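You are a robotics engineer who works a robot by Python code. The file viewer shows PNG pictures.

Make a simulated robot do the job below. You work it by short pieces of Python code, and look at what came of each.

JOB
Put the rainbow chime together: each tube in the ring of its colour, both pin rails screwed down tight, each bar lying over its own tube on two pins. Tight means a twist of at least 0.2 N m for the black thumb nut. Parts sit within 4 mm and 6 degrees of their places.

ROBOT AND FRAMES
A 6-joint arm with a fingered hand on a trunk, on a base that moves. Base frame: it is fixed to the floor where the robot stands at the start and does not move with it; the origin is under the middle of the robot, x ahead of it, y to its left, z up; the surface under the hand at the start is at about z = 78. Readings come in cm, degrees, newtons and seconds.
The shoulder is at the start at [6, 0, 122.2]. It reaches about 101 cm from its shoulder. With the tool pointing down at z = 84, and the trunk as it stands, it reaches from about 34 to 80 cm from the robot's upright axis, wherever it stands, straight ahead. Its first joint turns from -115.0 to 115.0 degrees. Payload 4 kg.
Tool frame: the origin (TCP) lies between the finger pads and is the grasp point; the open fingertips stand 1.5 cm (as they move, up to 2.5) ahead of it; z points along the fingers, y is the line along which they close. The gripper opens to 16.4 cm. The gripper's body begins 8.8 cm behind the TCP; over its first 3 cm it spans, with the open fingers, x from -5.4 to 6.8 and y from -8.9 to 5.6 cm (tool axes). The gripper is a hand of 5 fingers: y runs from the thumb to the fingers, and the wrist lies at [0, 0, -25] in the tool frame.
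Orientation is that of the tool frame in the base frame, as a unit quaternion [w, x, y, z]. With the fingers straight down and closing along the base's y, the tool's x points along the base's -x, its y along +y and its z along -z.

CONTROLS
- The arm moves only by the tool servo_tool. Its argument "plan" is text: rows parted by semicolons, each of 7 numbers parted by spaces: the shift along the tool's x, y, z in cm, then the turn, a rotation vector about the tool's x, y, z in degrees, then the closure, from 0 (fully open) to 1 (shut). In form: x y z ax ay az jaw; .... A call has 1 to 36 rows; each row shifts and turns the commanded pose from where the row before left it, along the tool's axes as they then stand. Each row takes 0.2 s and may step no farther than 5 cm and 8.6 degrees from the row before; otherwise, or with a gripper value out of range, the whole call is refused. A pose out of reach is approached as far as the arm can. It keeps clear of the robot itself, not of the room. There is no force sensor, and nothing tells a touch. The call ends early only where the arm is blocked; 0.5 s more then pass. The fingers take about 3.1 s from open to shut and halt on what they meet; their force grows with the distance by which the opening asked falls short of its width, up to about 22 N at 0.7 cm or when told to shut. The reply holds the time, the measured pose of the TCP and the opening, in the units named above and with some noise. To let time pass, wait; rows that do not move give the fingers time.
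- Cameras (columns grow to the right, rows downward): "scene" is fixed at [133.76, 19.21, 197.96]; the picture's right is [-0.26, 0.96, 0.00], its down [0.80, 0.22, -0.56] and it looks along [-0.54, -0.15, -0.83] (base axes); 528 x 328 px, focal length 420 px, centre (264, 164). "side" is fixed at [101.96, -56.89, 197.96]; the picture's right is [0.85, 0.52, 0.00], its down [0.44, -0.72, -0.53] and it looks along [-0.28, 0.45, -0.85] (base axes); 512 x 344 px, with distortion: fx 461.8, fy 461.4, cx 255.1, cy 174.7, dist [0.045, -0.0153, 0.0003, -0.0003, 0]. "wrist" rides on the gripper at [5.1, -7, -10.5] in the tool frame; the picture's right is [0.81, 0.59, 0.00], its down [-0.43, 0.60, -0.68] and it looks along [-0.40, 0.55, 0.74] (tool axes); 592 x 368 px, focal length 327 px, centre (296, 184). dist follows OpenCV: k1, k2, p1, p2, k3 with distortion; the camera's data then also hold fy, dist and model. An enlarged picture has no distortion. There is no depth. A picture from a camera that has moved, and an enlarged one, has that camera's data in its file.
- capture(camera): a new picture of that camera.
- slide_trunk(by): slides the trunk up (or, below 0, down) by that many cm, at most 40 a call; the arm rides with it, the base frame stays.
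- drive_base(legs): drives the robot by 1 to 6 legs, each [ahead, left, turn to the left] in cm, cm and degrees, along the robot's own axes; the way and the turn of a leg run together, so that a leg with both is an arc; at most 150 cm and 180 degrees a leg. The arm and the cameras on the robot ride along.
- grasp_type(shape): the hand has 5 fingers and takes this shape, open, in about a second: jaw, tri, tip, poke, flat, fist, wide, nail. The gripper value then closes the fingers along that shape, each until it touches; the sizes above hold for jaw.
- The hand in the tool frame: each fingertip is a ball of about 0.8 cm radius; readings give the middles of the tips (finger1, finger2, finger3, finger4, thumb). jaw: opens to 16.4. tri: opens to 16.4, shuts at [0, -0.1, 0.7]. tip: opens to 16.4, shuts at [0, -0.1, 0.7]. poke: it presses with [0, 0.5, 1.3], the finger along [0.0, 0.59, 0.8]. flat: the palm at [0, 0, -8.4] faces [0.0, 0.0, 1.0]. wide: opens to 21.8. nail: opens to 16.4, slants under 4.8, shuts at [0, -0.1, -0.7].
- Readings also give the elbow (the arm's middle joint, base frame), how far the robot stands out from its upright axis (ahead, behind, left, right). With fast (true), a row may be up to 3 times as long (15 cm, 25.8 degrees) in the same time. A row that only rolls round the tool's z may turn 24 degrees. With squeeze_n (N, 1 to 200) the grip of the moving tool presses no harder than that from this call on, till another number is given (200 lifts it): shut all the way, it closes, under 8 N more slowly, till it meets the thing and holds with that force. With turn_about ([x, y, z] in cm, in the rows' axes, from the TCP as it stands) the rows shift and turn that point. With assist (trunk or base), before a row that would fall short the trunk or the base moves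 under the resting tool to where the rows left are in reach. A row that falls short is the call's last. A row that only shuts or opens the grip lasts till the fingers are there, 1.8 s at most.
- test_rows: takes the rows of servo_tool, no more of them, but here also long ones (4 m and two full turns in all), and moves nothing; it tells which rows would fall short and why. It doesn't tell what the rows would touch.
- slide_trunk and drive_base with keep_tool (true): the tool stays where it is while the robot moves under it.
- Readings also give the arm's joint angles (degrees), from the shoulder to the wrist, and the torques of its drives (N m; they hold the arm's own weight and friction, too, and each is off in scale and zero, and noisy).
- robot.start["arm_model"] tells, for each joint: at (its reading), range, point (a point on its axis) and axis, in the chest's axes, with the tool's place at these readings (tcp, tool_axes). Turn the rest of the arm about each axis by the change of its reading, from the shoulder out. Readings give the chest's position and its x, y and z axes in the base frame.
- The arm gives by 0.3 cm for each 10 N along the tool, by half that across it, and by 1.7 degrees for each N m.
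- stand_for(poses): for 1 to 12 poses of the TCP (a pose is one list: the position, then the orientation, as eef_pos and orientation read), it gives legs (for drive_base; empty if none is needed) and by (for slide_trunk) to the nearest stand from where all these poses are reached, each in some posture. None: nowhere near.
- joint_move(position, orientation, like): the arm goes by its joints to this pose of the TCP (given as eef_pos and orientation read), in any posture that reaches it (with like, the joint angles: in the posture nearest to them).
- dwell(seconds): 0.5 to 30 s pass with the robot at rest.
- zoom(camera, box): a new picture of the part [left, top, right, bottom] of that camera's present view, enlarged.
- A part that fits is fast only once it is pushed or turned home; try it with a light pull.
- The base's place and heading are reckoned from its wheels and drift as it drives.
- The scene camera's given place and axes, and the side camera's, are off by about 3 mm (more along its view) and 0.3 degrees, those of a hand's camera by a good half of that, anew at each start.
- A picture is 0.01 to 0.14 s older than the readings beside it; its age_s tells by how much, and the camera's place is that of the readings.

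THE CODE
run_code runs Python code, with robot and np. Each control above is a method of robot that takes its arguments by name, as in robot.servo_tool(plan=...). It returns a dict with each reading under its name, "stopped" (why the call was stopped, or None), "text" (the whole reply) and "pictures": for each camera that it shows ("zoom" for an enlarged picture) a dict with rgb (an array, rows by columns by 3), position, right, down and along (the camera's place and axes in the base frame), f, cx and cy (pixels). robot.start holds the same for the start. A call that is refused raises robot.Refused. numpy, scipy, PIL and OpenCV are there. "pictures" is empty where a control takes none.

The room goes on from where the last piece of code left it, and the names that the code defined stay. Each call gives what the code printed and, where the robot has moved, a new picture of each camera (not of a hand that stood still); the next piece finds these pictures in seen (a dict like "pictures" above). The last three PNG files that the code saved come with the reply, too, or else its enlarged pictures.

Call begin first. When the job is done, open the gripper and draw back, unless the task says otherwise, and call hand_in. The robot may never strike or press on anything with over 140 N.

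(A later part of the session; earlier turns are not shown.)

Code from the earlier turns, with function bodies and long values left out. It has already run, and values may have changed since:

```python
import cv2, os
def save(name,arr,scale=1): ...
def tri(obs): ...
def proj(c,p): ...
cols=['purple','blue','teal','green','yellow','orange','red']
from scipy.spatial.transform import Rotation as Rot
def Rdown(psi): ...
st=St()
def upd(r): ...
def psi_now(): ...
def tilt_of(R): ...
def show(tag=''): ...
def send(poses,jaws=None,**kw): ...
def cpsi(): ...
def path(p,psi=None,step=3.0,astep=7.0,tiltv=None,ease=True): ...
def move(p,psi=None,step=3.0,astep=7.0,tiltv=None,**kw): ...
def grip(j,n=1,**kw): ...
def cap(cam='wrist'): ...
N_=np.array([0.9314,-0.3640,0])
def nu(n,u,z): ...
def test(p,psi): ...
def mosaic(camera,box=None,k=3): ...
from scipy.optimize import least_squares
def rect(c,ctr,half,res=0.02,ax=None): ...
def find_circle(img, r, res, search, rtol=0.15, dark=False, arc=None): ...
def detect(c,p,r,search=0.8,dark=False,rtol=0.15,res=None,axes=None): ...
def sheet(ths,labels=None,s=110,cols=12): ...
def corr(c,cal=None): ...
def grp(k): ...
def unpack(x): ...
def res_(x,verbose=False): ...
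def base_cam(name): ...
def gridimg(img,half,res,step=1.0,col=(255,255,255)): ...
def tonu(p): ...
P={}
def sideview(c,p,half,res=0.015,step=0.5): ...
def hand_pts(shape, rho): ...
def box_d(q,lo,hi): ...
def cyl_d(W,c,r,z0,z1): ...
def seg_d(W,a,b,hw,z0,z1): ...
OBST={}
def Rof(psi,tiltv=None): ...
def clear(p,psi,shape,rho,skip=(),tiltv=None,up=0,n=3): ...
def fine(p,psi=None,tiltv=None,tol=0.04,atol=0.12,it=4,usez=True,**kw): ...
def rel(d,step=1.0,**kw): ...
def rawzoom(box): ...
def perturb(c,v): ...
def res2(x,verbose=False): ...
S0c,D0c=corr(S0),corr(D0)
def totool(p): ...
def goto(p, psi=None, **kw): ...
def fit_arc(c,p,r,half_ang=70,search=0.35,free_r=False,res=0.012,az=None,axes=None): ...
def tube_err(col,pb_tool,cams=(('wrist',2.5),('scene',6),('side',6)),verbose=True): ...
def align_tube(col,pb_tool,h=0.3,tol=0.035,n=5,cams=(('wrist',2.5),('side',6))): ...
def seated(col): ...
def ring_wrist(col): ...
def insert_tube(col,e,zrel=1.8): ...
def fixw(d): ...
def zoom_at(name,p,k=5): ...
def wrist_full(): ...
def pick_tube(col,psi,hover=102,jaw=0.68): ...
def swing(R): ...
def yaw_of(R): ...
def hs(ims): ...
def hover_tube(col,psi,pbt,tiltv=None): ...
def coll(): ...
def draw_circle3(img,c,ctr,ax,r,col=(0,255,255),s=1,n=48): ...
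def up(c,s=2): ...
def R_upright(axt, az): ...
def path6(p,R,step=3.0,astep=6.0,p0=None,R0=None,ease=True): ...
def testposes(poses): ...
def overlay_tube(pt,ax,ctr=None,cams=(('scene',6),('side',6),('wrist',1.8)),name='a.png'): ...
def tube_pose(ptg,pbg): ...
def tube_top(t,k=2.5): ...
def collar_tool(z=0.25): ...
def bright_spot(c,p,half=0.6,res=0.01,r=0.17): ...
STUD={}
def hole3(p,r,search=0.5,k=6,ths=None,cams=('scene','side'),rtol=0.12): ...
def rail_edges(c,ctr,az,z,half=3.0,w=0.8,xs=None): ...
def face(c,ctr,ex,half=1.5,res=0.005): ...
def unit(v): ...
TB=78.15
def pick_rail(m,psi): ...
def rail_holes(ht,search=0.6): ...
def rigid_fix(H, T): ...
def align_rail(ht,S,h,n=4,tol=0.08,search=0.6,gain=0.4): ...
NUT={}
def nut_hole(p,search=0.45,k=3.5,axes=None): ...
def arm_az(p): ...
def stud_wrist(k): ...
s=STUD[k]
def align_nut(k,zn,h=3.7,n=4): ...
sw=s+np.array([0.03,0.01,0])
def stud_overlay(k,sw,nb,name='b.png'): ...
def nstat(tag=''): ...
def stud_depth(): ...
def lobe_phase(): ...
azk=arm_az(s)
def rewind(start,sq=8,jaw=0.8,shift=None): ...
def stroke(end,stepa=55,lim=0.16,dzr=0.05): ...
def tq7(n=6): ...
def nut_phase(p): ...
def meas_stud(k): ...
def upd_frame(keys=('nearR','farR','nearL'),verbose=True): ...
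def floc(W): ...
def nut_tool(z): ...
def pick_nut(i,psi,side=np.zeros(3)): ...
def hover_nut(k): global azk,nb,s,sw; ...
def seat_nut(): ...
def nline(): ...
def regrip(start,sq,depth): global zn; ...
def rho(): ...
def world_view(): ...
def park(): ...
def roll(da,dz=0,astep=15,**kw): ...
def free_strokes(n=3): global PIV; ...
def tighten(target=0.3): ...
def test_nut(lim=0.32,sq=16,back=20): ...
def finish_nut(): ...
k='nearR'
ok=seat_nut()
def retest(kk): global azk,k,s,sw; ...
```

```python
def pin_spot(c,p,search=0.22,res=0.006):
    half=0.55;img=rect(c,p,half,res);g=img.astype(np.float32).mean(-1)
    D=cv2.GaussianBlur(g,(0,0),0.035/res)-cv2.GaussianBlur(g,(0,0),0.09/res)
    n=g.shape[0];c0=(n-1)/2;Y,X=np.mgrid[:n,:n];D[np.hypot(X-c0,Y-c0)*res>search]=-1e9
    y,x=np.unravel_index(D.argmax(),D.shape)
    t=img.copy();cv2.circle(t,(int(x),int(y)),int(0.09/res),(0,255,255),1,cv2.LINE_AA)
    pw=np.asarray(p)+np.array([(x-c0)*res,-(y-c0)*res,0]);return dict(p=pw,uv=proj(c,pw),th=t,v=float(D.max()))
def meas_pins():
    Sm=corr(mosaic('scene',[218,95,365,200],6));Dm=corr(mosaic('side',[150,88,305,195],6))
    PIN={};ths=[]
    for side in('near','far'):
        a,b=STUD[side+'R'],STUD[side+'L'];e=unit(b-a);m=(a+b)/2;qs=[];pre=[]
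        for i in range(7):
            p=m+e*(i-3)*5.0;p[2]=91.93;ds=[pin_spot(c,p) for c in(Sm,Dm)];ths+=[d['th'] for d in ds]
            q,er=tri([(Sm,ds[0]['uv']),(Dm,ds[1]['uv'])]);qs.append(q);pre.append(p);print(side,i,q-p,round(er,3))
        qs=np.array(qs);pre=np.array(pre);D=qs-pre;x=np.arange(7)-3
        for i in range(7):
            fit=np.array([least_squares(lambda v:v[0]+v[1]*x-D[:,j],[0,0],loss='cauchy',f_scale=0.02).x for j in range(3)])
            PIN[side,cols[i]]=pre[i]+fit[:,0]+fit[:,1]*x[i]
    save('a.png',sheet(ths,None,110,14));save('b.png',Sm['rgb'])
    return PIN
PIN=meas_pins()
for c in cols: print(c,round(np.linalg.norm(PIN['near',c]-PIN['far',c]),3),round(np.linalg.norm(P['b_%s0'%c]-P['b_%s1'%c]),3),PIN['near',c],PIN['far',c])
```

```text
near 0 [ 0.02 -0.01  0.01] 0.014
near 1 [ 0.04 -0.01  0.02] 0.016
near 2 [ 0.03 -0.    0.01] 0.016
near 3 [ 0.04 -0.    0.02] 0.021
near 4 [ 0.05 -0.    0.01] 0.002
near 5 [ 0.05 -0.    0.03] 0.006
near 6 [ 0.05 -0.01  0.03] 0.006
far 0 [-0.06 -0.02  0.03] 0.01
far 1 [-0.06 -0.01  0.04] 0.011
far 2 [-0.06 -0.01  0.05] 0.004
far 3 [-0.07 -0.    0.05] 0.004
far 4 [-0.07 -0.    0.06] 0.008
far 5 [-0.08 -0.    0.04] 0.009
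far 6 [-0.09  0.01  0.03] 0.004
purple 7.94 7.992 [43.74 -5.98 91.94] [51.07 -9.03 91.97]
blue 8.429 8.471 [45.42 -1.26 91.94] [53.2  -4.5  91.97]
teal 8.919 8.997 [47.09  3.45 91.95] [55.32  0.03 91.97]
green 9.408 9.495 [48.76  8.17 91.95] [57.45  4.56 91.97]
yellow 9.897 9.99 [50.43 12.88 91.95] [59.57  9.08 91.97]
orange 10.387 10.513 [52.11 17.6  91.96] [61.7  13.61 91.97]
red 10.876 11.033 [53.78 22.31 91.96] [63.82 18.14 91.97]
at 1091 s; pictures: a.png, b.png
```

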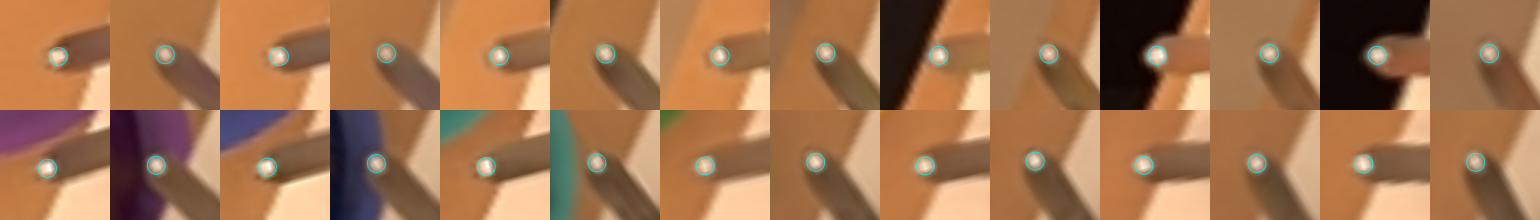

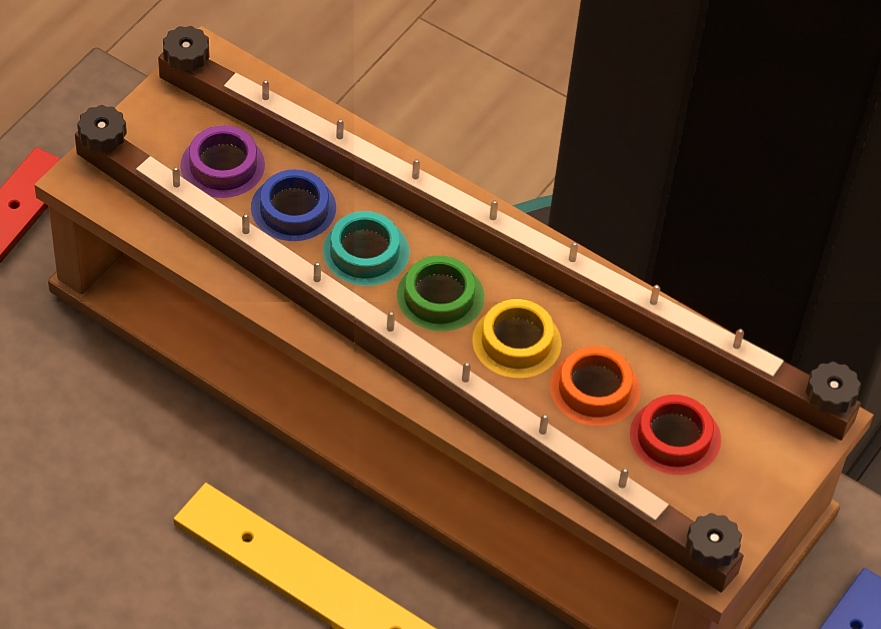

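```python
move(st.cp+[0,0,14],step=3)
r=upd(robot.slide_trunk(by=-14));st.cp=st.cp+np.array([0,0,-14.]);show()
BAR={c:[P['b_%s0'%c].copy(),P['b_%s1'%c].copy()] for c in cols}
def bar_c(c):
    a,b=BAR[c];return (a+b)/2,np.degrees(np.arctan2(*(b-a)[1::-1]))
def set_bar_obst(c):
    a,b=BAR[c];m=(a+b)/2
    OBST['b_'+c]=lambda W,a=m+(a-m)*1.81,b=m+(b-m)*1.81,z=m[2]:seg_d(W,a,b,1.5,z-0.72,z+0.08)
for key,p in PIN.items(): OBST['pin_%s_%s'%key]=lambda W,p=p:cyl_d(W,p,0.2,90.5,91.96)
for c in cols:
    m,az=bar_c(c);aa=arm_az(m)
    for ps in(az-360,az-180,az,az+180):
        if aa-264<ps<aa+88:
            tp=np.r_[m[:2],TB+0.15]
            print(c,round(ps,1),'j7 %.0f'%(-ps+aa-90),clear(tp,ps,'nail',2.85,('b_'+c,),up=2,n=2),clear(tp,ps,'nail',2.85,('b_'+c,),up=14,n=1))
for c in cols:
    m=(PIN['near',c]+PIN['far',c])/2;az=np.degrees(np.arctan2(*(PIN['far',c]-PIN['near',c])[1::-1]))
    print(c,az,[clear(np.r_[m[:2],90.55+0.7],ps,'nail',2.8,(),up=3,n=1) for ps in(az,az-180)])
```

```text
t 1095.0 p [ 81.23  36.14 102.68] cmd [ 81.04  37.04 101.  ] psi -146.90 tilt 0.11 w 3.5 stop None
purple -111.7 j7 32 [(-0.66, 'b_blue', 'th2'), (-0.25, 'b_orange', 'f21')] [(-0.66, 'b_blue', 'th2')]
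purple 68.3 j7 -148 [(-0.47, 'b_blue', 'f22'), (-0.04, 'b_orange', 'th1')] [(-0.47, 'b_blue', 'f22')]
blue -202.0 j7 129 [(-1.47, 'endL', 'f20'), (-1.24, 'top', 'palm')] [(-1.51, 'top', 'f21')]
blue -22.0 j7 -51 [(-2.25, 'endL', 'th0'), (-1.25, 'top', 'th0')] [(-2.25, 'endL', 'th0')]
teal -290.6 j7 167 [(7.46, 'b_green', 'f42'), (13.12, 'b_red', 'f20')] [(7.46, 'b_green', 'f42')]
teal -110.6 j7 -13 [(8.08, 'b_green', 'f12'), (13.15, 'b_red', 'f42')] [(8.08, 'b_green', 'f12')]
green -111.0 j7 11 [(3.07, 'b_orange', 'f12'), (7.95, 'b_teal', 'f42')] [(3.07, 'b_orange', 'f12')]
green 69.0 j7 -169 [(4.56, 'b_orange', 'f42'), (8.46, 'b_teal', 'f12')] [(4.56, 'b_orange', 'f42')]
yellow -111.4 j7 4 [(-1.81, 'railB', 'cam'), (-0.93, 'top', 'cam')] [(-1.81, 'railB', 'cam')]
yellow 68.6 j7 -176 [(0.49, 'top', 'palm'), (1.1, 'plate', 'f31')] [(-0.17, 'top', 'f30')]
orange -205.7 j7 121 [(0.53, 'b_purple', 'f42'), (5.6, 'b_green', 'f21')] [(0.53, 'b_purple', 'f42')]
orange -25.7 j7 -59 [(0.03, 'b_purple', 'f12'), (3.14, 'b_green', 'f42')] [(0.03, 'b_purple', 'f12')]
red -196.3 j7 53 [(-0.01, 'top', 'palm'), (0.2, 'plate', 'th1')] [(-0.1, 'top', 'th0')]
red -16.3 j7 -127 [(-0.16, 'endR', 'f20'), (-0.01, 'top', 'palm')] [(-0.61, 'top', 'f20')]
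purple -22.60407420490799 [[(0.67, 'pin_far_blue', 'f31')], [(-0.03, 'studfarR', 'f21')]]
blue -22.592780102035157 [[(0.85, 'pin_far_teal', 'f31')], [(0.5, 'pin_near_purple', 'f31')]]
teal -22.582725378647392 [[(1.02, 'pin_far_green', 'f31')], [(0.67, 'pin_near_blue', 'f31')]]
green -22.57371663823124 [[(1.21, 'pin_far_yellow', 'f31')], [(0.85, 'pin_near_teal', 'f31')]]
yellow -22.565598732295122 [[(1.4, 'pin_far_orange', 'f31')], [(1.02, 'pin_near_green', 'f31')]]
orange -22.55824575047488 [[(1.39, 't_yellow', 'th2')], [(1.21, 'pin_near_yellow', 'f31')]]
red -22.551554442939818 [[(1.22, 'studnearL', 'f21')], [(1.4, 'pin_near_orange', 'f31')]]
at 1095 s; pictures: scene, wrist, side
```

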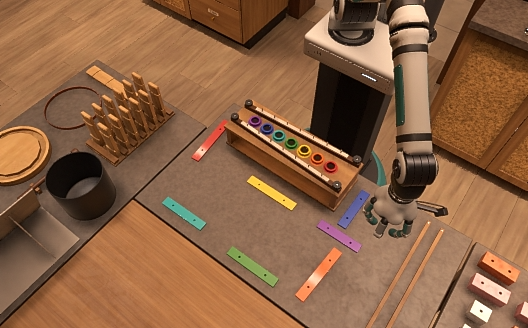

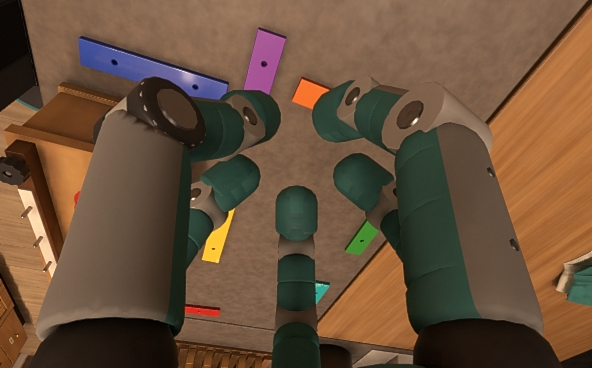

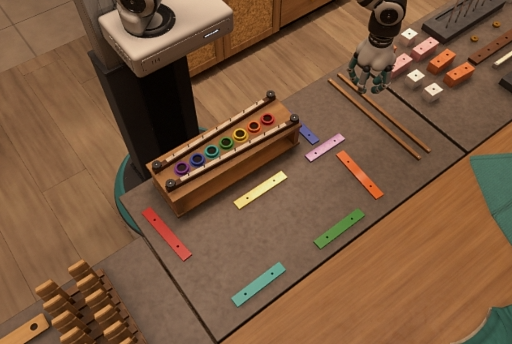

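```python
print(st.r['text'])
upd(robot.dwell(seconds=0.5));st.cp=st.p+np.array([0.2,0.1,-0.15]);st.cR=Rdown(psi_now())
move(nu(70,45,100),-111);show()
upd(robot.grasp_type(shape='nail'));st.jaw=0;grip(0.75)
col='green';m,az=bar_c(col);ps=az-180
move(np.r_[m[:2],92],ps);show();goto(np.r_[m[:2],TB+4],ps,step=1.5);show();print(st.r['fingertips'],st.r['gripper_width'],st.q)
def bar_wrist(pts,search=0.5,k=3,ths=None):
    out=[]
    for p in pts:
        c=zoom_at('wrist',p,k);d=detect(c,p,0.3,search,True,0.12,res=0.008);out.append(d)
        if ths is not None: ths.append(d['th'])
    return out
ths=[]
for d,p in zip(bar_wrist(BAR[col],ths=ths),BAR[col]): print(d['p']-p,d['r'],d['q'])
save('a.png',sheet(ths,None,200,4))
```

```text
time: 1095.0
eef_pos: [81.23, 36.14, 102.68]
orientation: [0.0, 0.959, 0.285, -0.001]
gripper_width: 3.5
shape: jaw
fingertips: [[2.42, -0.72, 0.59], [1.5, 1.96, 0.57], [-1.46, 2.01, 0.66], [-2.39, -0.78, 0.68], [0.01, -2.51, 0.63]]
joint angles: [-39.2, 40.9, 0.0, 81.9, 0.0, 57.2, 74.7]
joint torques: [-0.35, -16.81, -0.02, -10.29, 0.04, -0.04, -0.02]
elbow: [46.64, 24.81, 146.59]
trunk travel left (down, up): [-75.0, 24.0]
robot x, y, heading: [16.6, 19.19, -21.2]
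stands out: [61.1, 32.5, 50.7, 30.8]
chest position: [16.72, 19.21, 122.31]
chest axes: [[0.9322, -0.362, -0.0014], [0.362, 0.9322, -0.0022], [0.0021, 0.0016, 1.0]]
 t 1097.7 p [81.52 16.36 99.89] cmd [ 81.58  16.43 100.  ] psi -110.78 tilt 0.26 w 3.5 stop None
 t 1104.2 p [92.15  4.26 91.93] cmd [92.37  4.21 92.  ] psi -110.78 tilt 0.36 w 4.14 stop None
 t 1106.3 p [92.38  4.09 82.1 ] cmd [92.59  4.16 82.22] psi -110.78 tilt 0.26 w 4.14 stop None
[[11.2, -3.67, -1.0], [1.64, 2.33, -0.75], [-1.71, 2.33, -0.8], [-11.27, -3.63, -0.97], [0.0, -2.89, -0.78]] 4.14 [-10.9  77.7   0.   45.1   0.1  57.3  10.4]
[-0.02  0.1   0.  ] 0.29457142303288836 0.9722222222222222
[-0.06  0.09  0.  ] 0.3151012389618302 0.8611111111111112
at 1106 s; pictures: scene, wrist, side, a.png
```

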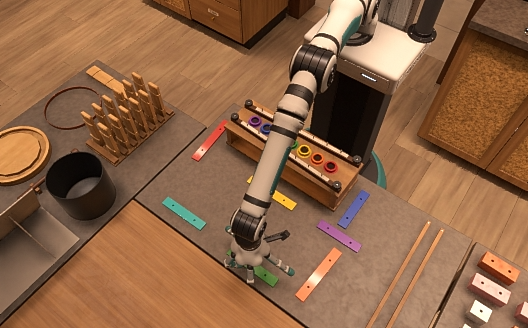

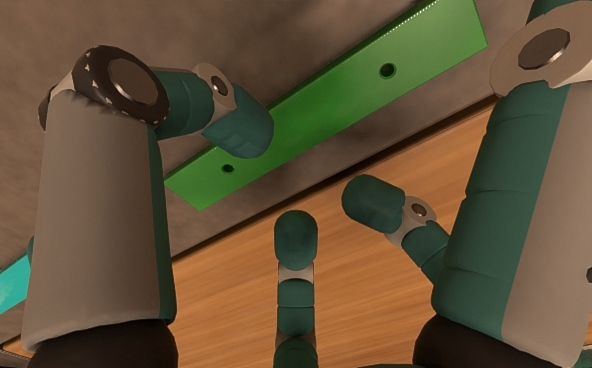

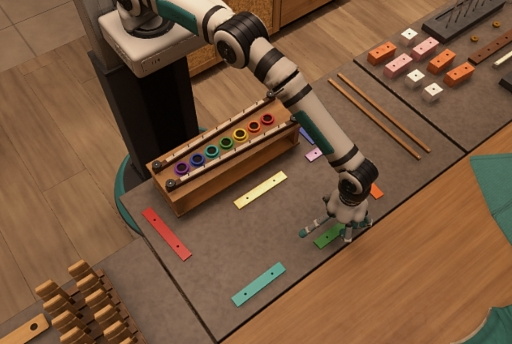

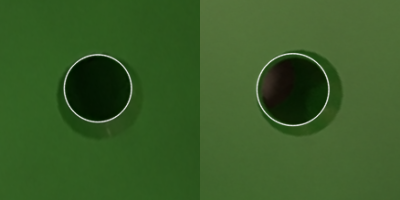

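```python
mm=m+np.array([-0.04,0.1,0]);tp=np.r_[mm[:2],TB]+st.R[:,1]*0.22
rel(np.r_[(tp-st.p)[:2]*0.8,TB+1.2-st.p[2]],step=0.7);print(tp-st.p)
rel(np.r_[(tp-st.p)[:2]*0.5,-0.5]);print(tp-st.p,st.cp[2],st.r['joint torques'],st.r['fingertips'])
for i in range(4):
    rel([0,0,-0.17]);print(tp-st.p,round(st.cp[2],2),st.r['joint torques'],st.r['fingertips'])
    if st.r['joint torques'][1]>-20.0: break
c=zoom_at('wrist',st.p,2.2);save('a.png',(255*(c['rgb']/255.)**0.7),1.5)
```

```text
[-0.23  0.03 -1.28]
[ 0.09 -0.02 -0.74] 78.95689999999999 [-0.41, -20.63, 0.43, -10.59, -0.05, 0.04, 0.0] [[11.2, -3.67, -1.0], [1.64, 2.33, -0.75], [-1.71, 2.33, -0.8], [-11.27, -3.63, -0.97], [0.0, -2.89, -0.78]]
[-0.07 -0.04 -0.66] 78.79 [0.02, -20.91, 0.24, -9.25, 0.02, -0.02, -0.04] [[11.2, -3.67, -1.0], [1.64, 2.33, -0.75], [-1.71, 2.33, -0.8], [-11.27, -3.63, -0.97], [0.0, -2.89, -0.78]]
[ 0.09  0.04 -0.39] 78.62 [-0.53, -20.96, 0.16, -10.31, 0.0, 0.08, -0.03] [[11.2, -3.67, -1.0], [1.64, 2.33, -0.75], [-1.71, 2.33, -0.8], [-11.27, -3.63, -0.97], [0.0, -2.89, -0.78]]
[ 0.13  0.16 -0.39] 78.45 [0.02, -20.76, 0.24, -10.4, 0.09, 0.1, -0.14] [[11.2, -3.67, -1.0], [1.64, 2.33, -0.75], [-1.71, 2.33, -0.8], [-11.27, -3.63, -0.97], [0.0, -2.89, -0.78]]
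[ 0.11 -0.   -0.13] 78.28 [-0.52, -20.89, 0.49, -9.7, -0.06, -0.01, 0.0] [[11.2, -3.67, -1.0], [1.64, 2.33, -0.75], [-1.71, 2.33, -0.8], [-11.27, -3.63, -0.97], [0.0, -2.89, -0.78]]
at 1111 s; pictures: scene, wrist, side, a.png
```

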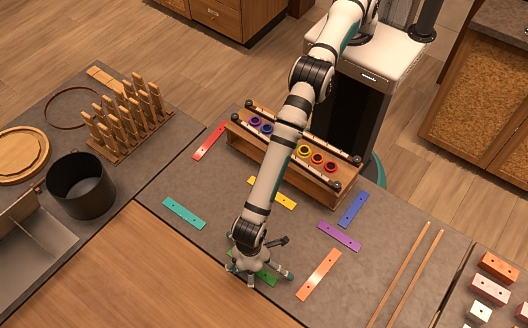

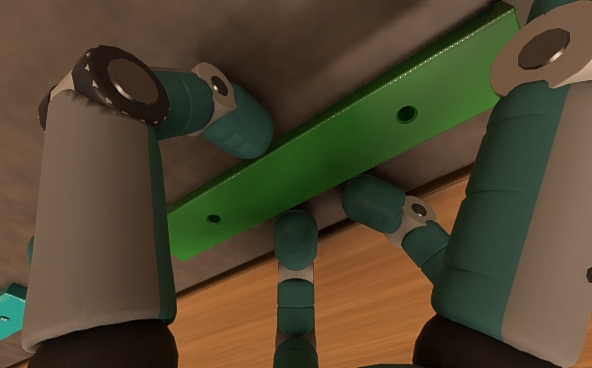

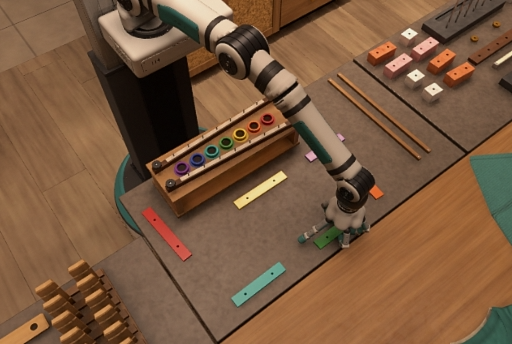

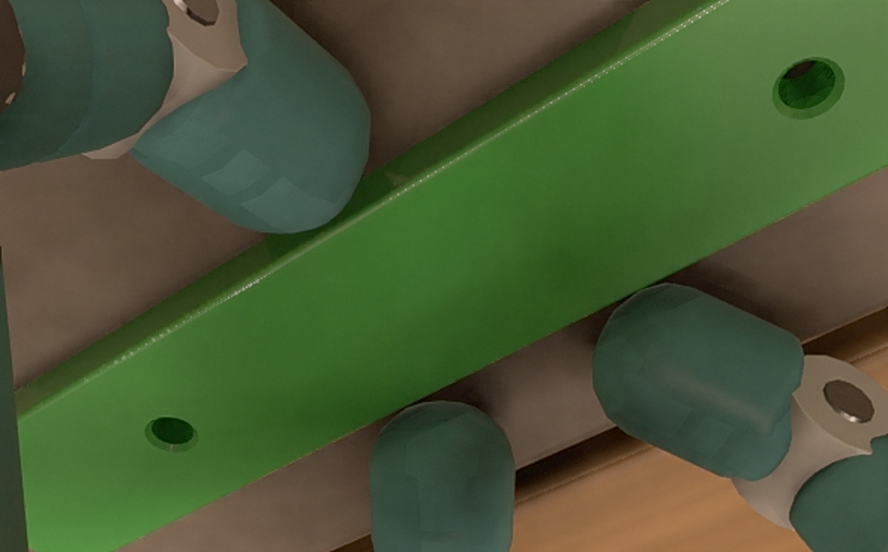

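```python
rel([0.05,0,-0.15]);print(tp-st.p,round(st.cp[2],2),st.r['joint torques'],st.r['fingertips'])
grip(1.0,squeeze_n=5);print(st.r['gripper_width'],st.r['joint torques'],st.r['fingertips'],st.p)
grip(1.0);print(st.r['gripper_width'],st.r['joint torques'],st.r['fingertips'],st.p)
c0=zoom_at('wrist',st.p,2.2);bt=[totool(p+[-0.04,0.1,0]) for p in BAR[col]]
rel([0,0,2.4],step=0.8);print(st.r['gripper_width'],st.r['fingertips'],st.p)
c=zoom_at('wrist',st.p,2.2);save('b.png',(255*(hs([c0['rgb'],c['rgb']])/255.)**0.7),1.3)
ths=[]
for b in bt:
    q,e,qs=hole3(st.p+st.R@b,0.3,0.5,ths=ths);print(b,totool(q),e,qs)
for d,b in zip(bar_wrist([st.p+st.R@b for b in bt],ths=ths),bt): print(totool(d['p']),d['r'],d['q'])
save('a.png',sheet(ths,None,200,6))
```

```text
[-0.03  0.12 -0.08] 78.13 [-0.18, -20.64, 0.46, -10.33, -0.01, 0.11, -0.04] [[11.2, -3.67, -1.0], [1.64, 2.33, -0.75], [-1.71, 2.33, -0.8], [-11.27, -3.63, -0.97], [0.0, -2.89, -0.78]]
3.21 [-0.25, -19.94, 0.25, -10.0, 0.01, 0.04, -0.08] [[10.66, -3.47, -0.43], [1.35, 1.96, -0.78], [-1.35, 1.99, -0.67], [-10.59, -3.33, -0.48], [-0.02, -2.25, -0.75]] [92.5   4.25 78.29]
3.18 [-0.65, -18.77, 0.13, -8.96, 0.19, -0.16, -0.02] [[10.38, -3.36, -0.25], [1.3, 1.87, -0.66], [-1.35, 1.99, -0.67], [-10.18, -3.32, -0.26], [-0.02, -2.25, -0.75]] [92.52  4.2  78.29]
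3.12 [[10.11, -3.17, 0.02], [1.3, 1.87, -0.66], [-1.35, 1.99, -0.67], [-9.85, -3.17, 0.04], [-0.02, -2.25, -0.75]] [92.42  4.32 80.47]
[-4.66 -0.16 -0.52] [-4.46 -0.51  0.06] 0.11875197341664921 [(np.float64(0.33), np.float64(0.62)), (np.float64(0.33), np.float64(0.68))]
[ 4.83 -0.13 -0.57] [ 4.97  0.09 -1.39] 0.06919995208881201 [(np.float64(0.33), np.float64(0.71)), (np.float64(0.26), np.float64(0.65))]
[-4.88 -0.15 -0.52] 0.2811141498954997 0.7361111111111112
[ 4.74 -0.36 -0.57] 0.2901216872666143 0.9583333333333334
at 1115 s; pictures: scene, wrist, side, b.png, a.png
```

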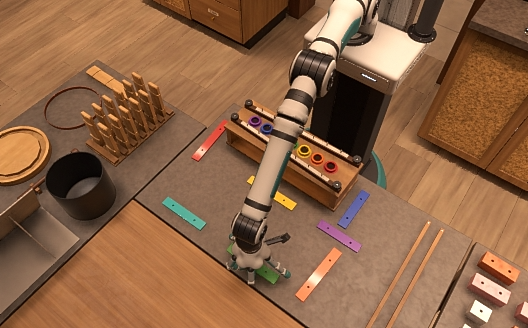

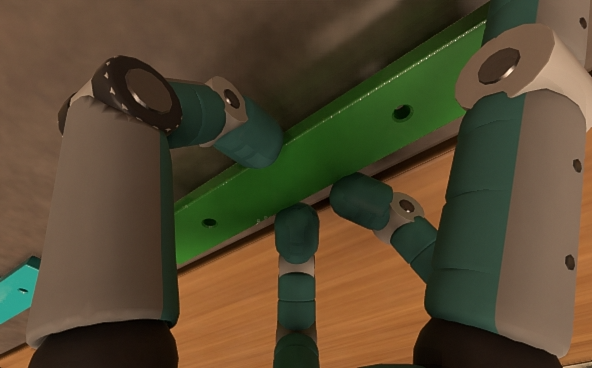

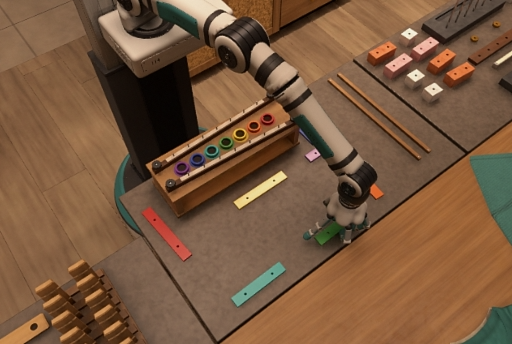

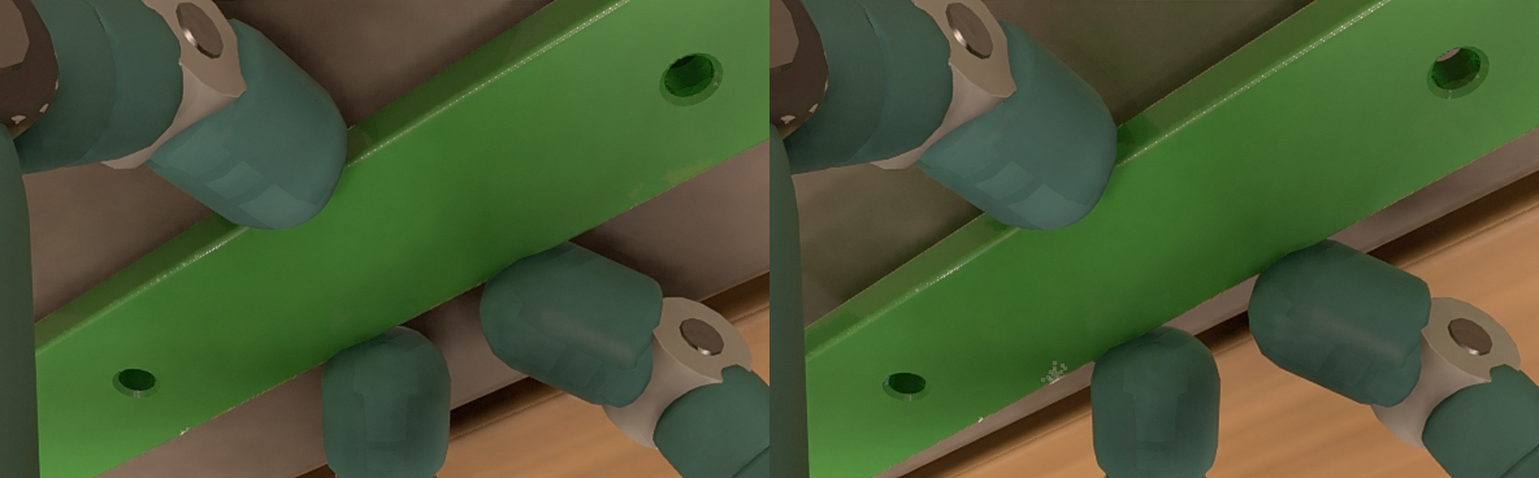

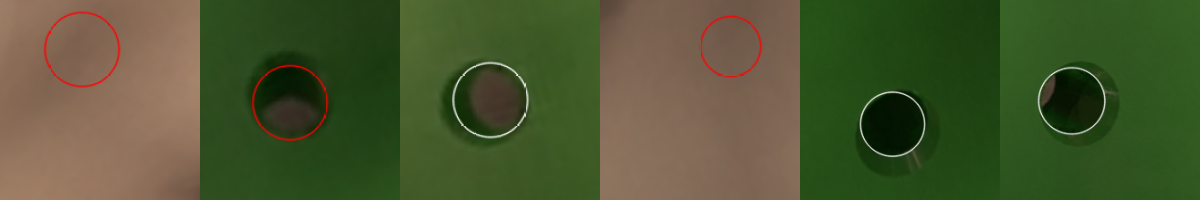

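```python
SP=dict(zip(cols,[8.0,8.5,9.0,9.5,10.0,10.5,11.0]))
def bar_hole(c,p,search=0.45,res=0.008):
    # p: guess on the bar's top face
    half=0.55+search;img=rect(c,p,half,res);n=img.shape[0];c0=(n-1)/2
    v=c['position']-p;sh=v[:2]/v[2]*0.08
    sg=max(1.0,0.6*np.linalg.norm(v)/c['f']/res)
    f=cv2.GaussianBlur(np.sqrt(img.astype(np.float32)+4),(0,0),sg);gx=cv2.Sobel(f,cv2.CV_32F,1,0)/8;gy=cv2.Sobel(f,cv2.CV_32F,0,1)/8
    th=np.linspace(0,2*np.pi,48,endpoint=False);cs,sn=np.cos(th),np.sin(th)
    def score(X,Y):
        tot=0
        for r,o,w in((0.38,(0,0),0.7),(0.3,sh,1.0)):
            xs=np.round(c0+(X[...,None]+o[0]+r*cs)/res).astype(int);ys=np.round(c0-(Y[...,None]+o[1]+r*sn)/res).astype(int)
            g=gx[ys,xs]*cs[:,None]-gy[ys,xs]*sn[:,None]
            g=np.linalg.norm(np.maximum(g,0),axis=-1) if r<0.35 else np.linalg.norm(g,axis=-1)
            tot=tot+w*np.sqrt(g*sg).mean(-1)
        return tot
    g=np.arange(-search,search+1e-6,0.024);X,Y=np.meshgrid(g,g);sc=score(X,Y);i=np.unravel_index(sc.argmax(),sc.shape);base=np.median(sc)
    g=np.arange(-0.032,0.033,0.008);X,Y=np.meshgrid(X[i]+g,Y[i]+g);sc=score(X,Y);i=np.unravel_index(sc.argmax(),sc.shape);x,y=X[i],Y[i]
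    q=float(sc.max()-base)
    t=(255*(img/255.)**0.7).astype(np.uint8)
    for r,o in((0.38,(0,0)),(0.3,sh)):
        for a,b in zip(cs[::2],sn[::2]): cv2.circle(t,(int((c0+(x+o[0]+r*a)/res)*16),int((c0-(y+o[1]+r*b)/res)*16)),16,(255,255,255),-1,cv2.LINE_AA,4)
    ring=np.mean([img[int(c0-(y+0.47*b)/res),int(c0+(x+0.47*a)/res)] for a,b in zip(cs,sn)],0)
    pw=np.asarray(p)+[x,y,0];return dict(p=pw,uv=proj(c,pw),q=q,th=t,col=ring)
BCOL={c:rect(S0c,(P['b_%s0'%c]*0.9+P['b_%s1'%c]*0.1),0.2,0.02).reshape(-1,3).mean(0) for c in cols}
def chroma(v): v=np.asarray(v,float);return v/np.linalg.norm(v)
def fit_bar(col,bt,fixed=('scene','side'),pitch0=0.0,spitch=0.15,name='a.png',verbose=True):
    cw=zoom_at('wrist',st.p+st.R@((bt[0]+bt[1])/2+[0.8,0,0]),1.9)
    W=[st.p+st.R@b for b in bt];obs=[];ths=[];lb=[]
    for i in(0,1):
        d=bar_hole(cw,W[i]);obs.append((cw,i,d['uv'],True));ths.append(d['th']);lb.append('w%d %.2f'%(i,d['q']))
    for nm in fixed:
        c=zoom_at(nm,(W[0]+W[1])/2,6)
        for i in(0,1):
            d=bar_hole(c,W[i]);ok=d['q']>0.55 and np.linalg.norm(chroma(d['col'])-chroma(BCOL[col]))<0.22
            ths.append(d['th']);lb.append('%s%d %.2f %s'%(nm,i,d['q'],'ok' if ok else '-'))
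            if ok: obs.append((c,i,d['uv'],False))
    def rs(x):
        h=x[:6].reshape(2,3);dp=x[6:9];Q=Rot.from_rotvec(x[9:12],degrees=True).as_matrix();out=[]
        for c,i,uv,w in obs:
            p=st.p+st.R@h[i] if w else st.p+dp+Q@st.R@h[i]
            out+=list((proj(c,p)-uv)/c['f']*np.linalg.norm(p-c['position'])/(0.012 if w else 0.025))
        out+=[(np.linalg.norm(h[0]-h[1])-SP[col])/0.015,(h[0,2]-h[1,2]-pitch0)/spitch]+list(dp/0.12)+list(x[9:12]/0.2)
        return np.array(out)
    so=least_squares(rs,np.r_[bt[0],bt[1],np.zeros(6)],loss='soft_l1');x=so.x;h=x[:6].reshape(2,3)
    Q=Rot.from_rotvec(x[9:12],degrees=True).as_matrix();Wn=[st.p+x[6:9]+Q@st.R@b for b in h]
    if verbose: print('  bar in tool',h[0],h[1],'dp',x[6:9],'cost %.1f'%so.cost,'nfix',len(obs)-2)
    save(name,sheet(ths,lb,200,6))
    return [h[0],h[1]],Wn,len(obs)-2
bt=[np.array([-4.8,-0.2,-0.7]),np.array([4.7,-0.4,-0.7])]
bt,Wn,nf=fit_bar(col,bt)
print(st.r['fingertips'])
```

```text
bar in tool [-4.77 -0.19 -0.7 ] [ 4.72 -0.27 -0.49] dp [ 0.01  0.03 -0.01] cost 0.8 nfix 2
[[10.11, -3.17, 0.02], [1.3, 1.87, -0.66], [-1.35, 1.99, -0.67], [-9.85, -3.17, 0.04], [-0.02, -2.25, -0.75]]
at 1115 s; pictures: a.png
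```

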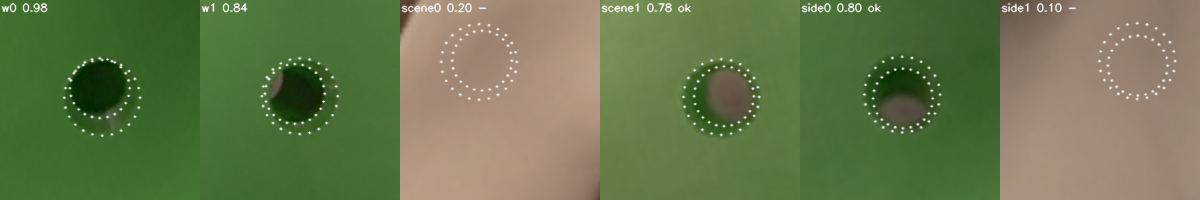

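```python
def bar_targets(col,psi):
    pn,pf=PIN['near',col],PIN['far',col]
    xw=Rdown(psi)[:,0]
    return [pf,pn] if xw@(pn-pf)>0 else [pn,pf]   # for hole 0 (-x) and hole 1 (+x)
def pin_az(col): return np.degrees(np.arctan2(*(PIN['far',col]-PIN['near',col])[1::-1]))
def hover_bar(col,bt,psi,ztr=97):
    T=bar_targets(col,psi);tm=(T[0]+T[1])/2
    if st.cp[2]<ztr-0.3: move(np.r_[st.cp[:2],ztr],step=1.5)
    yaw_in=np.degrees(np.arctan2(*(bt[1]-bt[0])[1::-1]));psi=psi+yaw_in
    R=Rdown(psi);tp=tm+[0,0,0.8+1.3]-R@((bt[0]+bt[1])/2)
    move(np.r_[tp[:2]+[0.2,0.05],ztr],psi,step=2,astep=6);goto(tp,psi,step=1);upd(robot.dwell(seconds=0.5))
    return align_bar(col,bt,T,(0.7,0.35,0.3,0.3,0.3))
def align_bar(col,bt,T,hh,tol=0.075):
    for j,h in enumerate(hh):
        bt,Wn,nf=fit_bar(col,bt,pitch0=bt[0][2]-bt[1][2],spitch=0.08)
        er=[w-t-[0,0,0.8] for w,t in zip(Wn,T)];print('err',er[0],er[1],st.r['gripper_width'])
        zlow=min(er[0][2],er[1][2])
        if j>=2 and max(np.linalg.norm(e[:2]) for e in er)<tol: break
        if j==len(hh)-1: break
        d,Q=rigid_fix(Wn,T);assert np.linalg.norm(d[:2])<1.0
        g=0.85 if np.linalg.norm(d[:2])>0.2 else 0.6
        rv=Rot.from_matrix(Q).as_rotvec()*(np.array([0.8,0.8,0.9]) if j==0 else np.array([0,0,0.7]))
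        send(path6(st.cp+np.r_[d[:2]*g,min(0,h-zlow)],Rot.from_rotvec(rv).as_matrix()@st.cR,step=0.4))
    return bt,T,er
OBST.pop('b_green')
bt,T,er=hover_bar(col,bt,pin_az(col))
print(st.r['fingertips'])
```

```text
bar in tool [-4.78 -0.25 -0.5 ] [ 4.72 -0.09 -0.29] dp [-0.05 -0.01  0.03] cost 0.1 nfix 1
err [-0.08 -0.18  1.29] [-0.08  0.05  1.08] 3.12
  bar in tool [-4.78 -0.27 -0.5 ] [ 4.72 -0.1  -0.3 ] dp [ 0.   -0.09  0.01] cost 0.3 nfix 1
err [-0.02 -0.04  0.75] [-0.09  0.02  0.74] 3.12
  bar in tool [-4.78 -0.26 -0.5 ] [ 4.72 -0.09 -0.29] dp [-0.   -0.11  0.01] cost 0.4 nfix 1
err [ 0.03 -0.04  0.4 ] [-0.04  0.04  0.37] 3.12
[[10.11, -3.17, 0.02], [1.29, 1.8, -0.66], [-1.35, 1.99, -0.67], [-9.85, -3.17, 0.04], [-0.03, -2.41, -0.8]]
at 1126 s; pictures: scene, wrist, side, a.png
```

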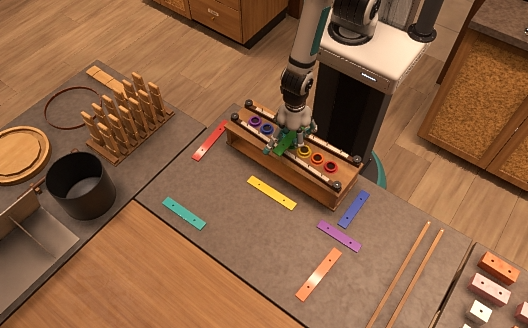

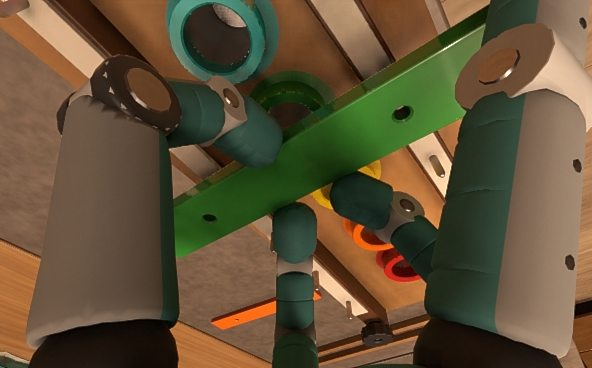

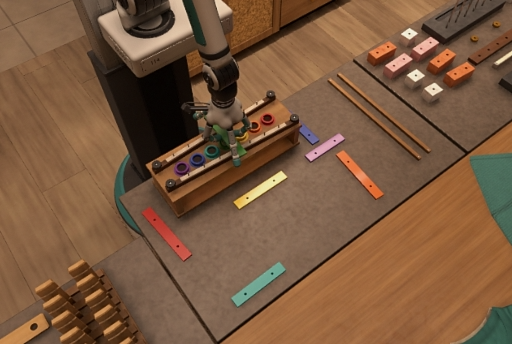

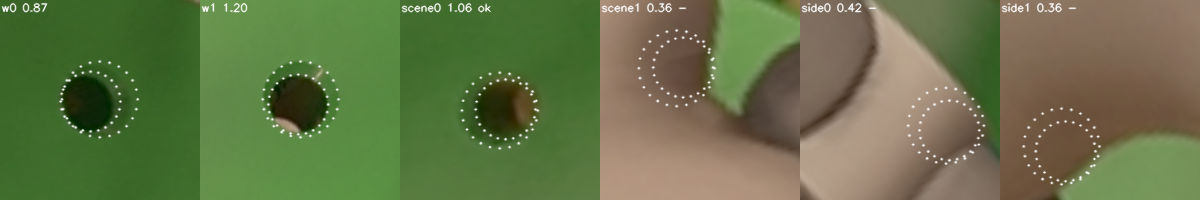

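```python
import inspect
print(st.p, st.cp, psi_now(), st.jaw)
print(bt, T)
```

```text
[53.13  6.65 92.74] [53.4   6.67 92.74] -21.788365973675905 1.0
[array([-4.78, -0.26, -0.5 ]), array([ 4.72, -0.09, -0.29])] [array([57.45,  4.56, 91.97]), array([48.76,  8.17, 91.95])]
at 1126 s; pictures: none, as the robot has not moved
```

```python
bt,Wn,nf=fit_bar(col,bt,pitch0=bt[0][2]-bt[1][2],spitch=0.08)
print([w-t-[0,0,0.8] for w,t in zip(Wn,T)])
w=wrist_full();save('b.png',w['rgb'])
mid=(T[0]+T[1])/2
a=zoom_at('scene',mid,4);b=zoom_at('side',mid,4)
save('c.png',hs([a['rgb'],b['rgb']]) if True else a['rgb'])
```

```text
bar in tool [-4.78 -0.27 -0.51] [ 4.72 -0.1  -0.3 ] dp [-0.   -0.09  0.01] cost 0.3 nfix 1
[array([ 0.02, -0.03,  0.41]), array([-0.05,  0.04,  0.38])]
at 1126 s; pictures: a.png, b.png, c.png
```

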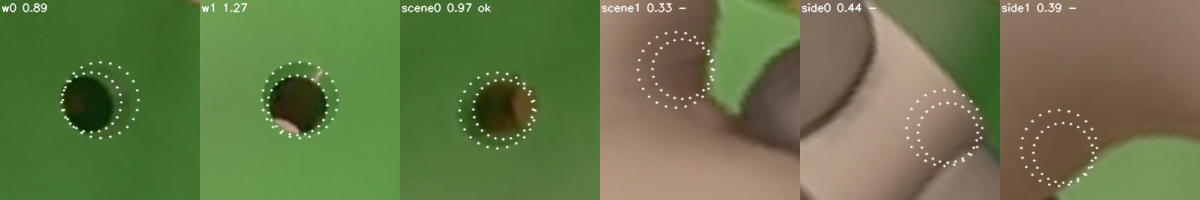

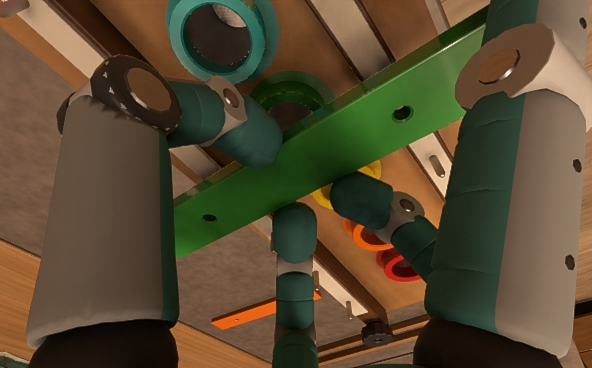

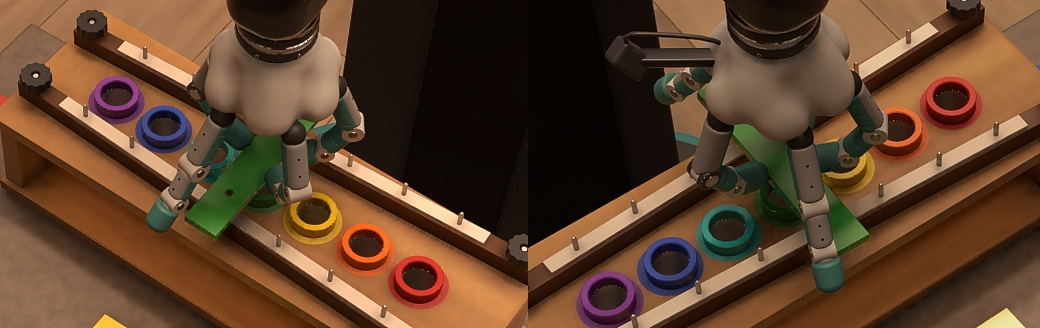

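```python
bt0=[b.copy() for b in bt]
rel([0,0,-0.8],step=0.15);upd(robot.dwell(seconds=0.5))
bt1,Wn,nf=fit_bar(col,bt,pitch0=bt[0][2]-bt[1][2],spitch=0.15)
print([w-t-[0,0,0.8] for w,t in zip(Wn,T)],st.r['gripper_width'],[b1-b0 for b0,b1 in zip(bt0,bt1)])
w=wrist_full();save('b.png',w['rgb'])
```

```text
bar in tool [-4.82 -0.34 -0.07] [4.65 0.34 0.33] dp [-0.09 -0.01  0.  ] cost 1.1 nfix 2
[array([ 0.06, -0.02, -0.88]), array([ 0.21,  0.51, -1.11])] 3.04 [array([-0.04, -0.07,  0.44]), array([-0.07,  0.43,  0.64])]
at 1129 s; pictures: scene, wrist, side, a.png, b.png
```

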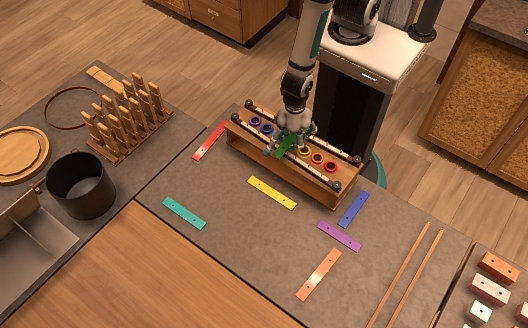

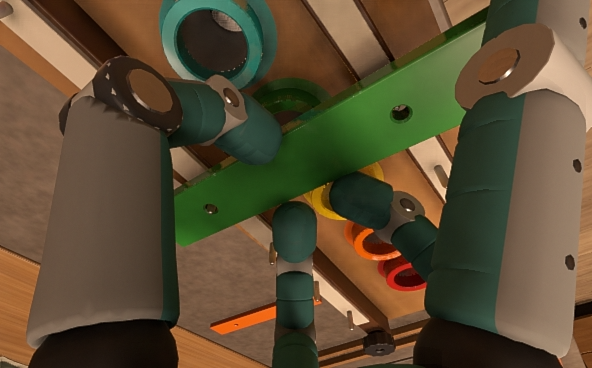

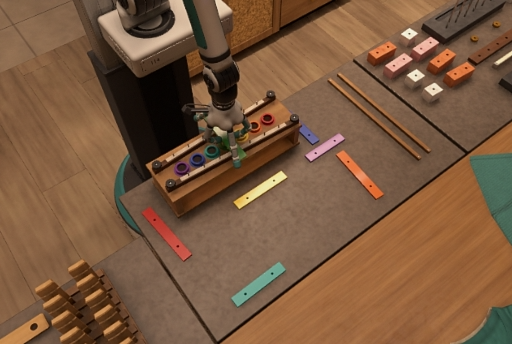

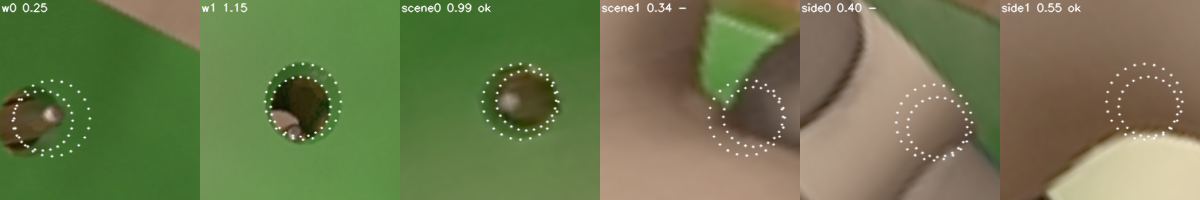

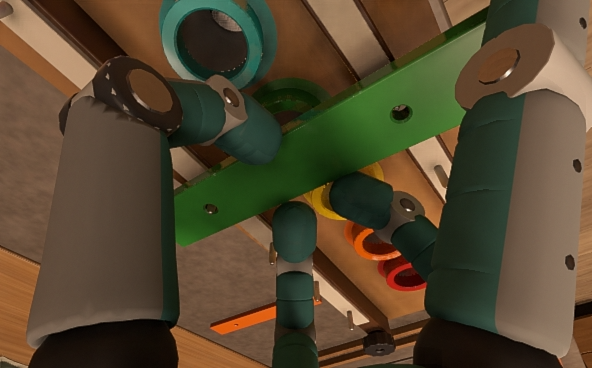

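```python
z1=robot.zoom(camera='wrist',box=[160,175,260,237])['pictures']['zoom']['rgb']
z2=robot.zoom(camera='wrist',box=[350,82,450,144])['pictures']['zoom']['rgb']
save('a.png',hs([z1,z2]))
a=zoom_at('scene',mid,6);b=zoom_at('side',mid,6)
save('c.png',hs([a['rgb'],b['rgb']]));print(st.p)
```

```text
[53.26  6.64 91.89]
at 1129 s; pictures: a.png, c.png
```

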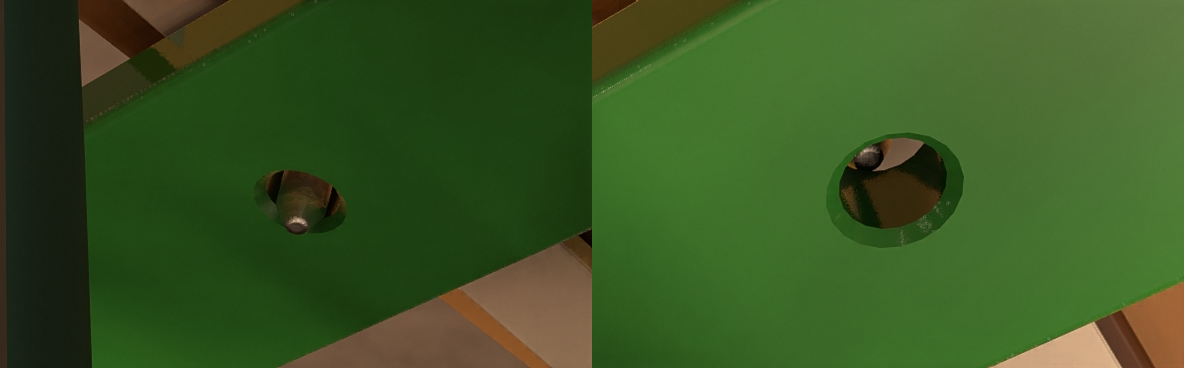

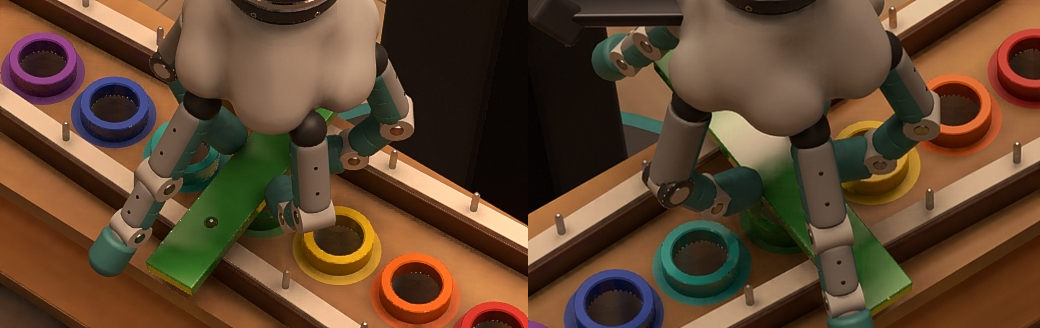

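```python
rel([0,0,-0.6],step=0.15)
def holes_view(name='a.png',k=6):
    ims=[]
    for t in T:
        c=zoom_at('wrist',t-[0,0,0.3],k);ims.append(c['rgb'])
    save(name,hs(ims))
holes_view();print(st.p,st.r['gripper_width'])
```

```text
[53.18  6.71 91.42] 3.05
at 1130 s; pictures: scene, wrist, side, a.png
```

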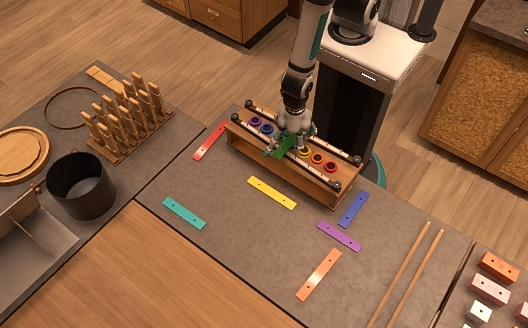

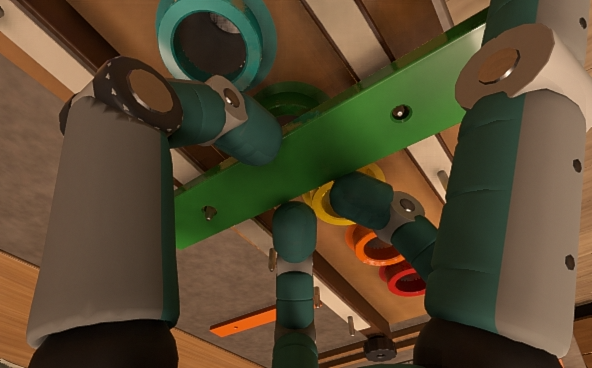

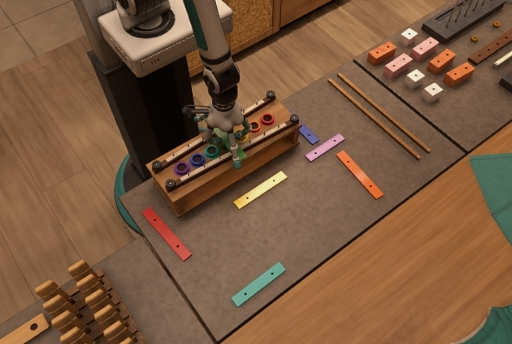

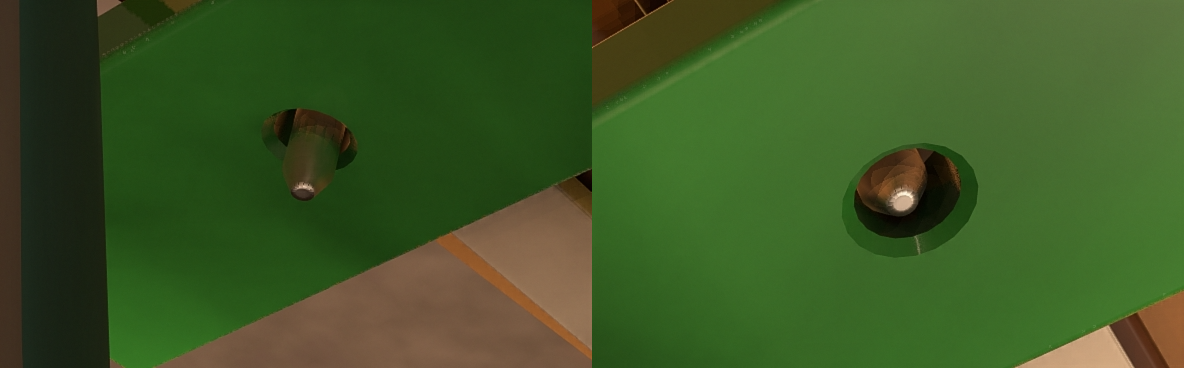

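```python
rel([0,0,-0.4],step=0.15)
grip(0.76);grip(0.76,2);print(st.p,st.r['gripper_width'])
holes_view()
rel([0,0,2.0],step=0.5);rel([0,0,5.0],step=1.5)
a=zoom_at('scene',mid,6);b=zoom_at('side',mid,6)
save('c.png',hs([a['rgb'],b['rgb']]));print(st.p)
```

```text
[53.35  6.69 90.94] 3.91
[53.3   6.74 97.99]
at 1135 s; pictures: scene, wrist, side, a.png, c.png
```

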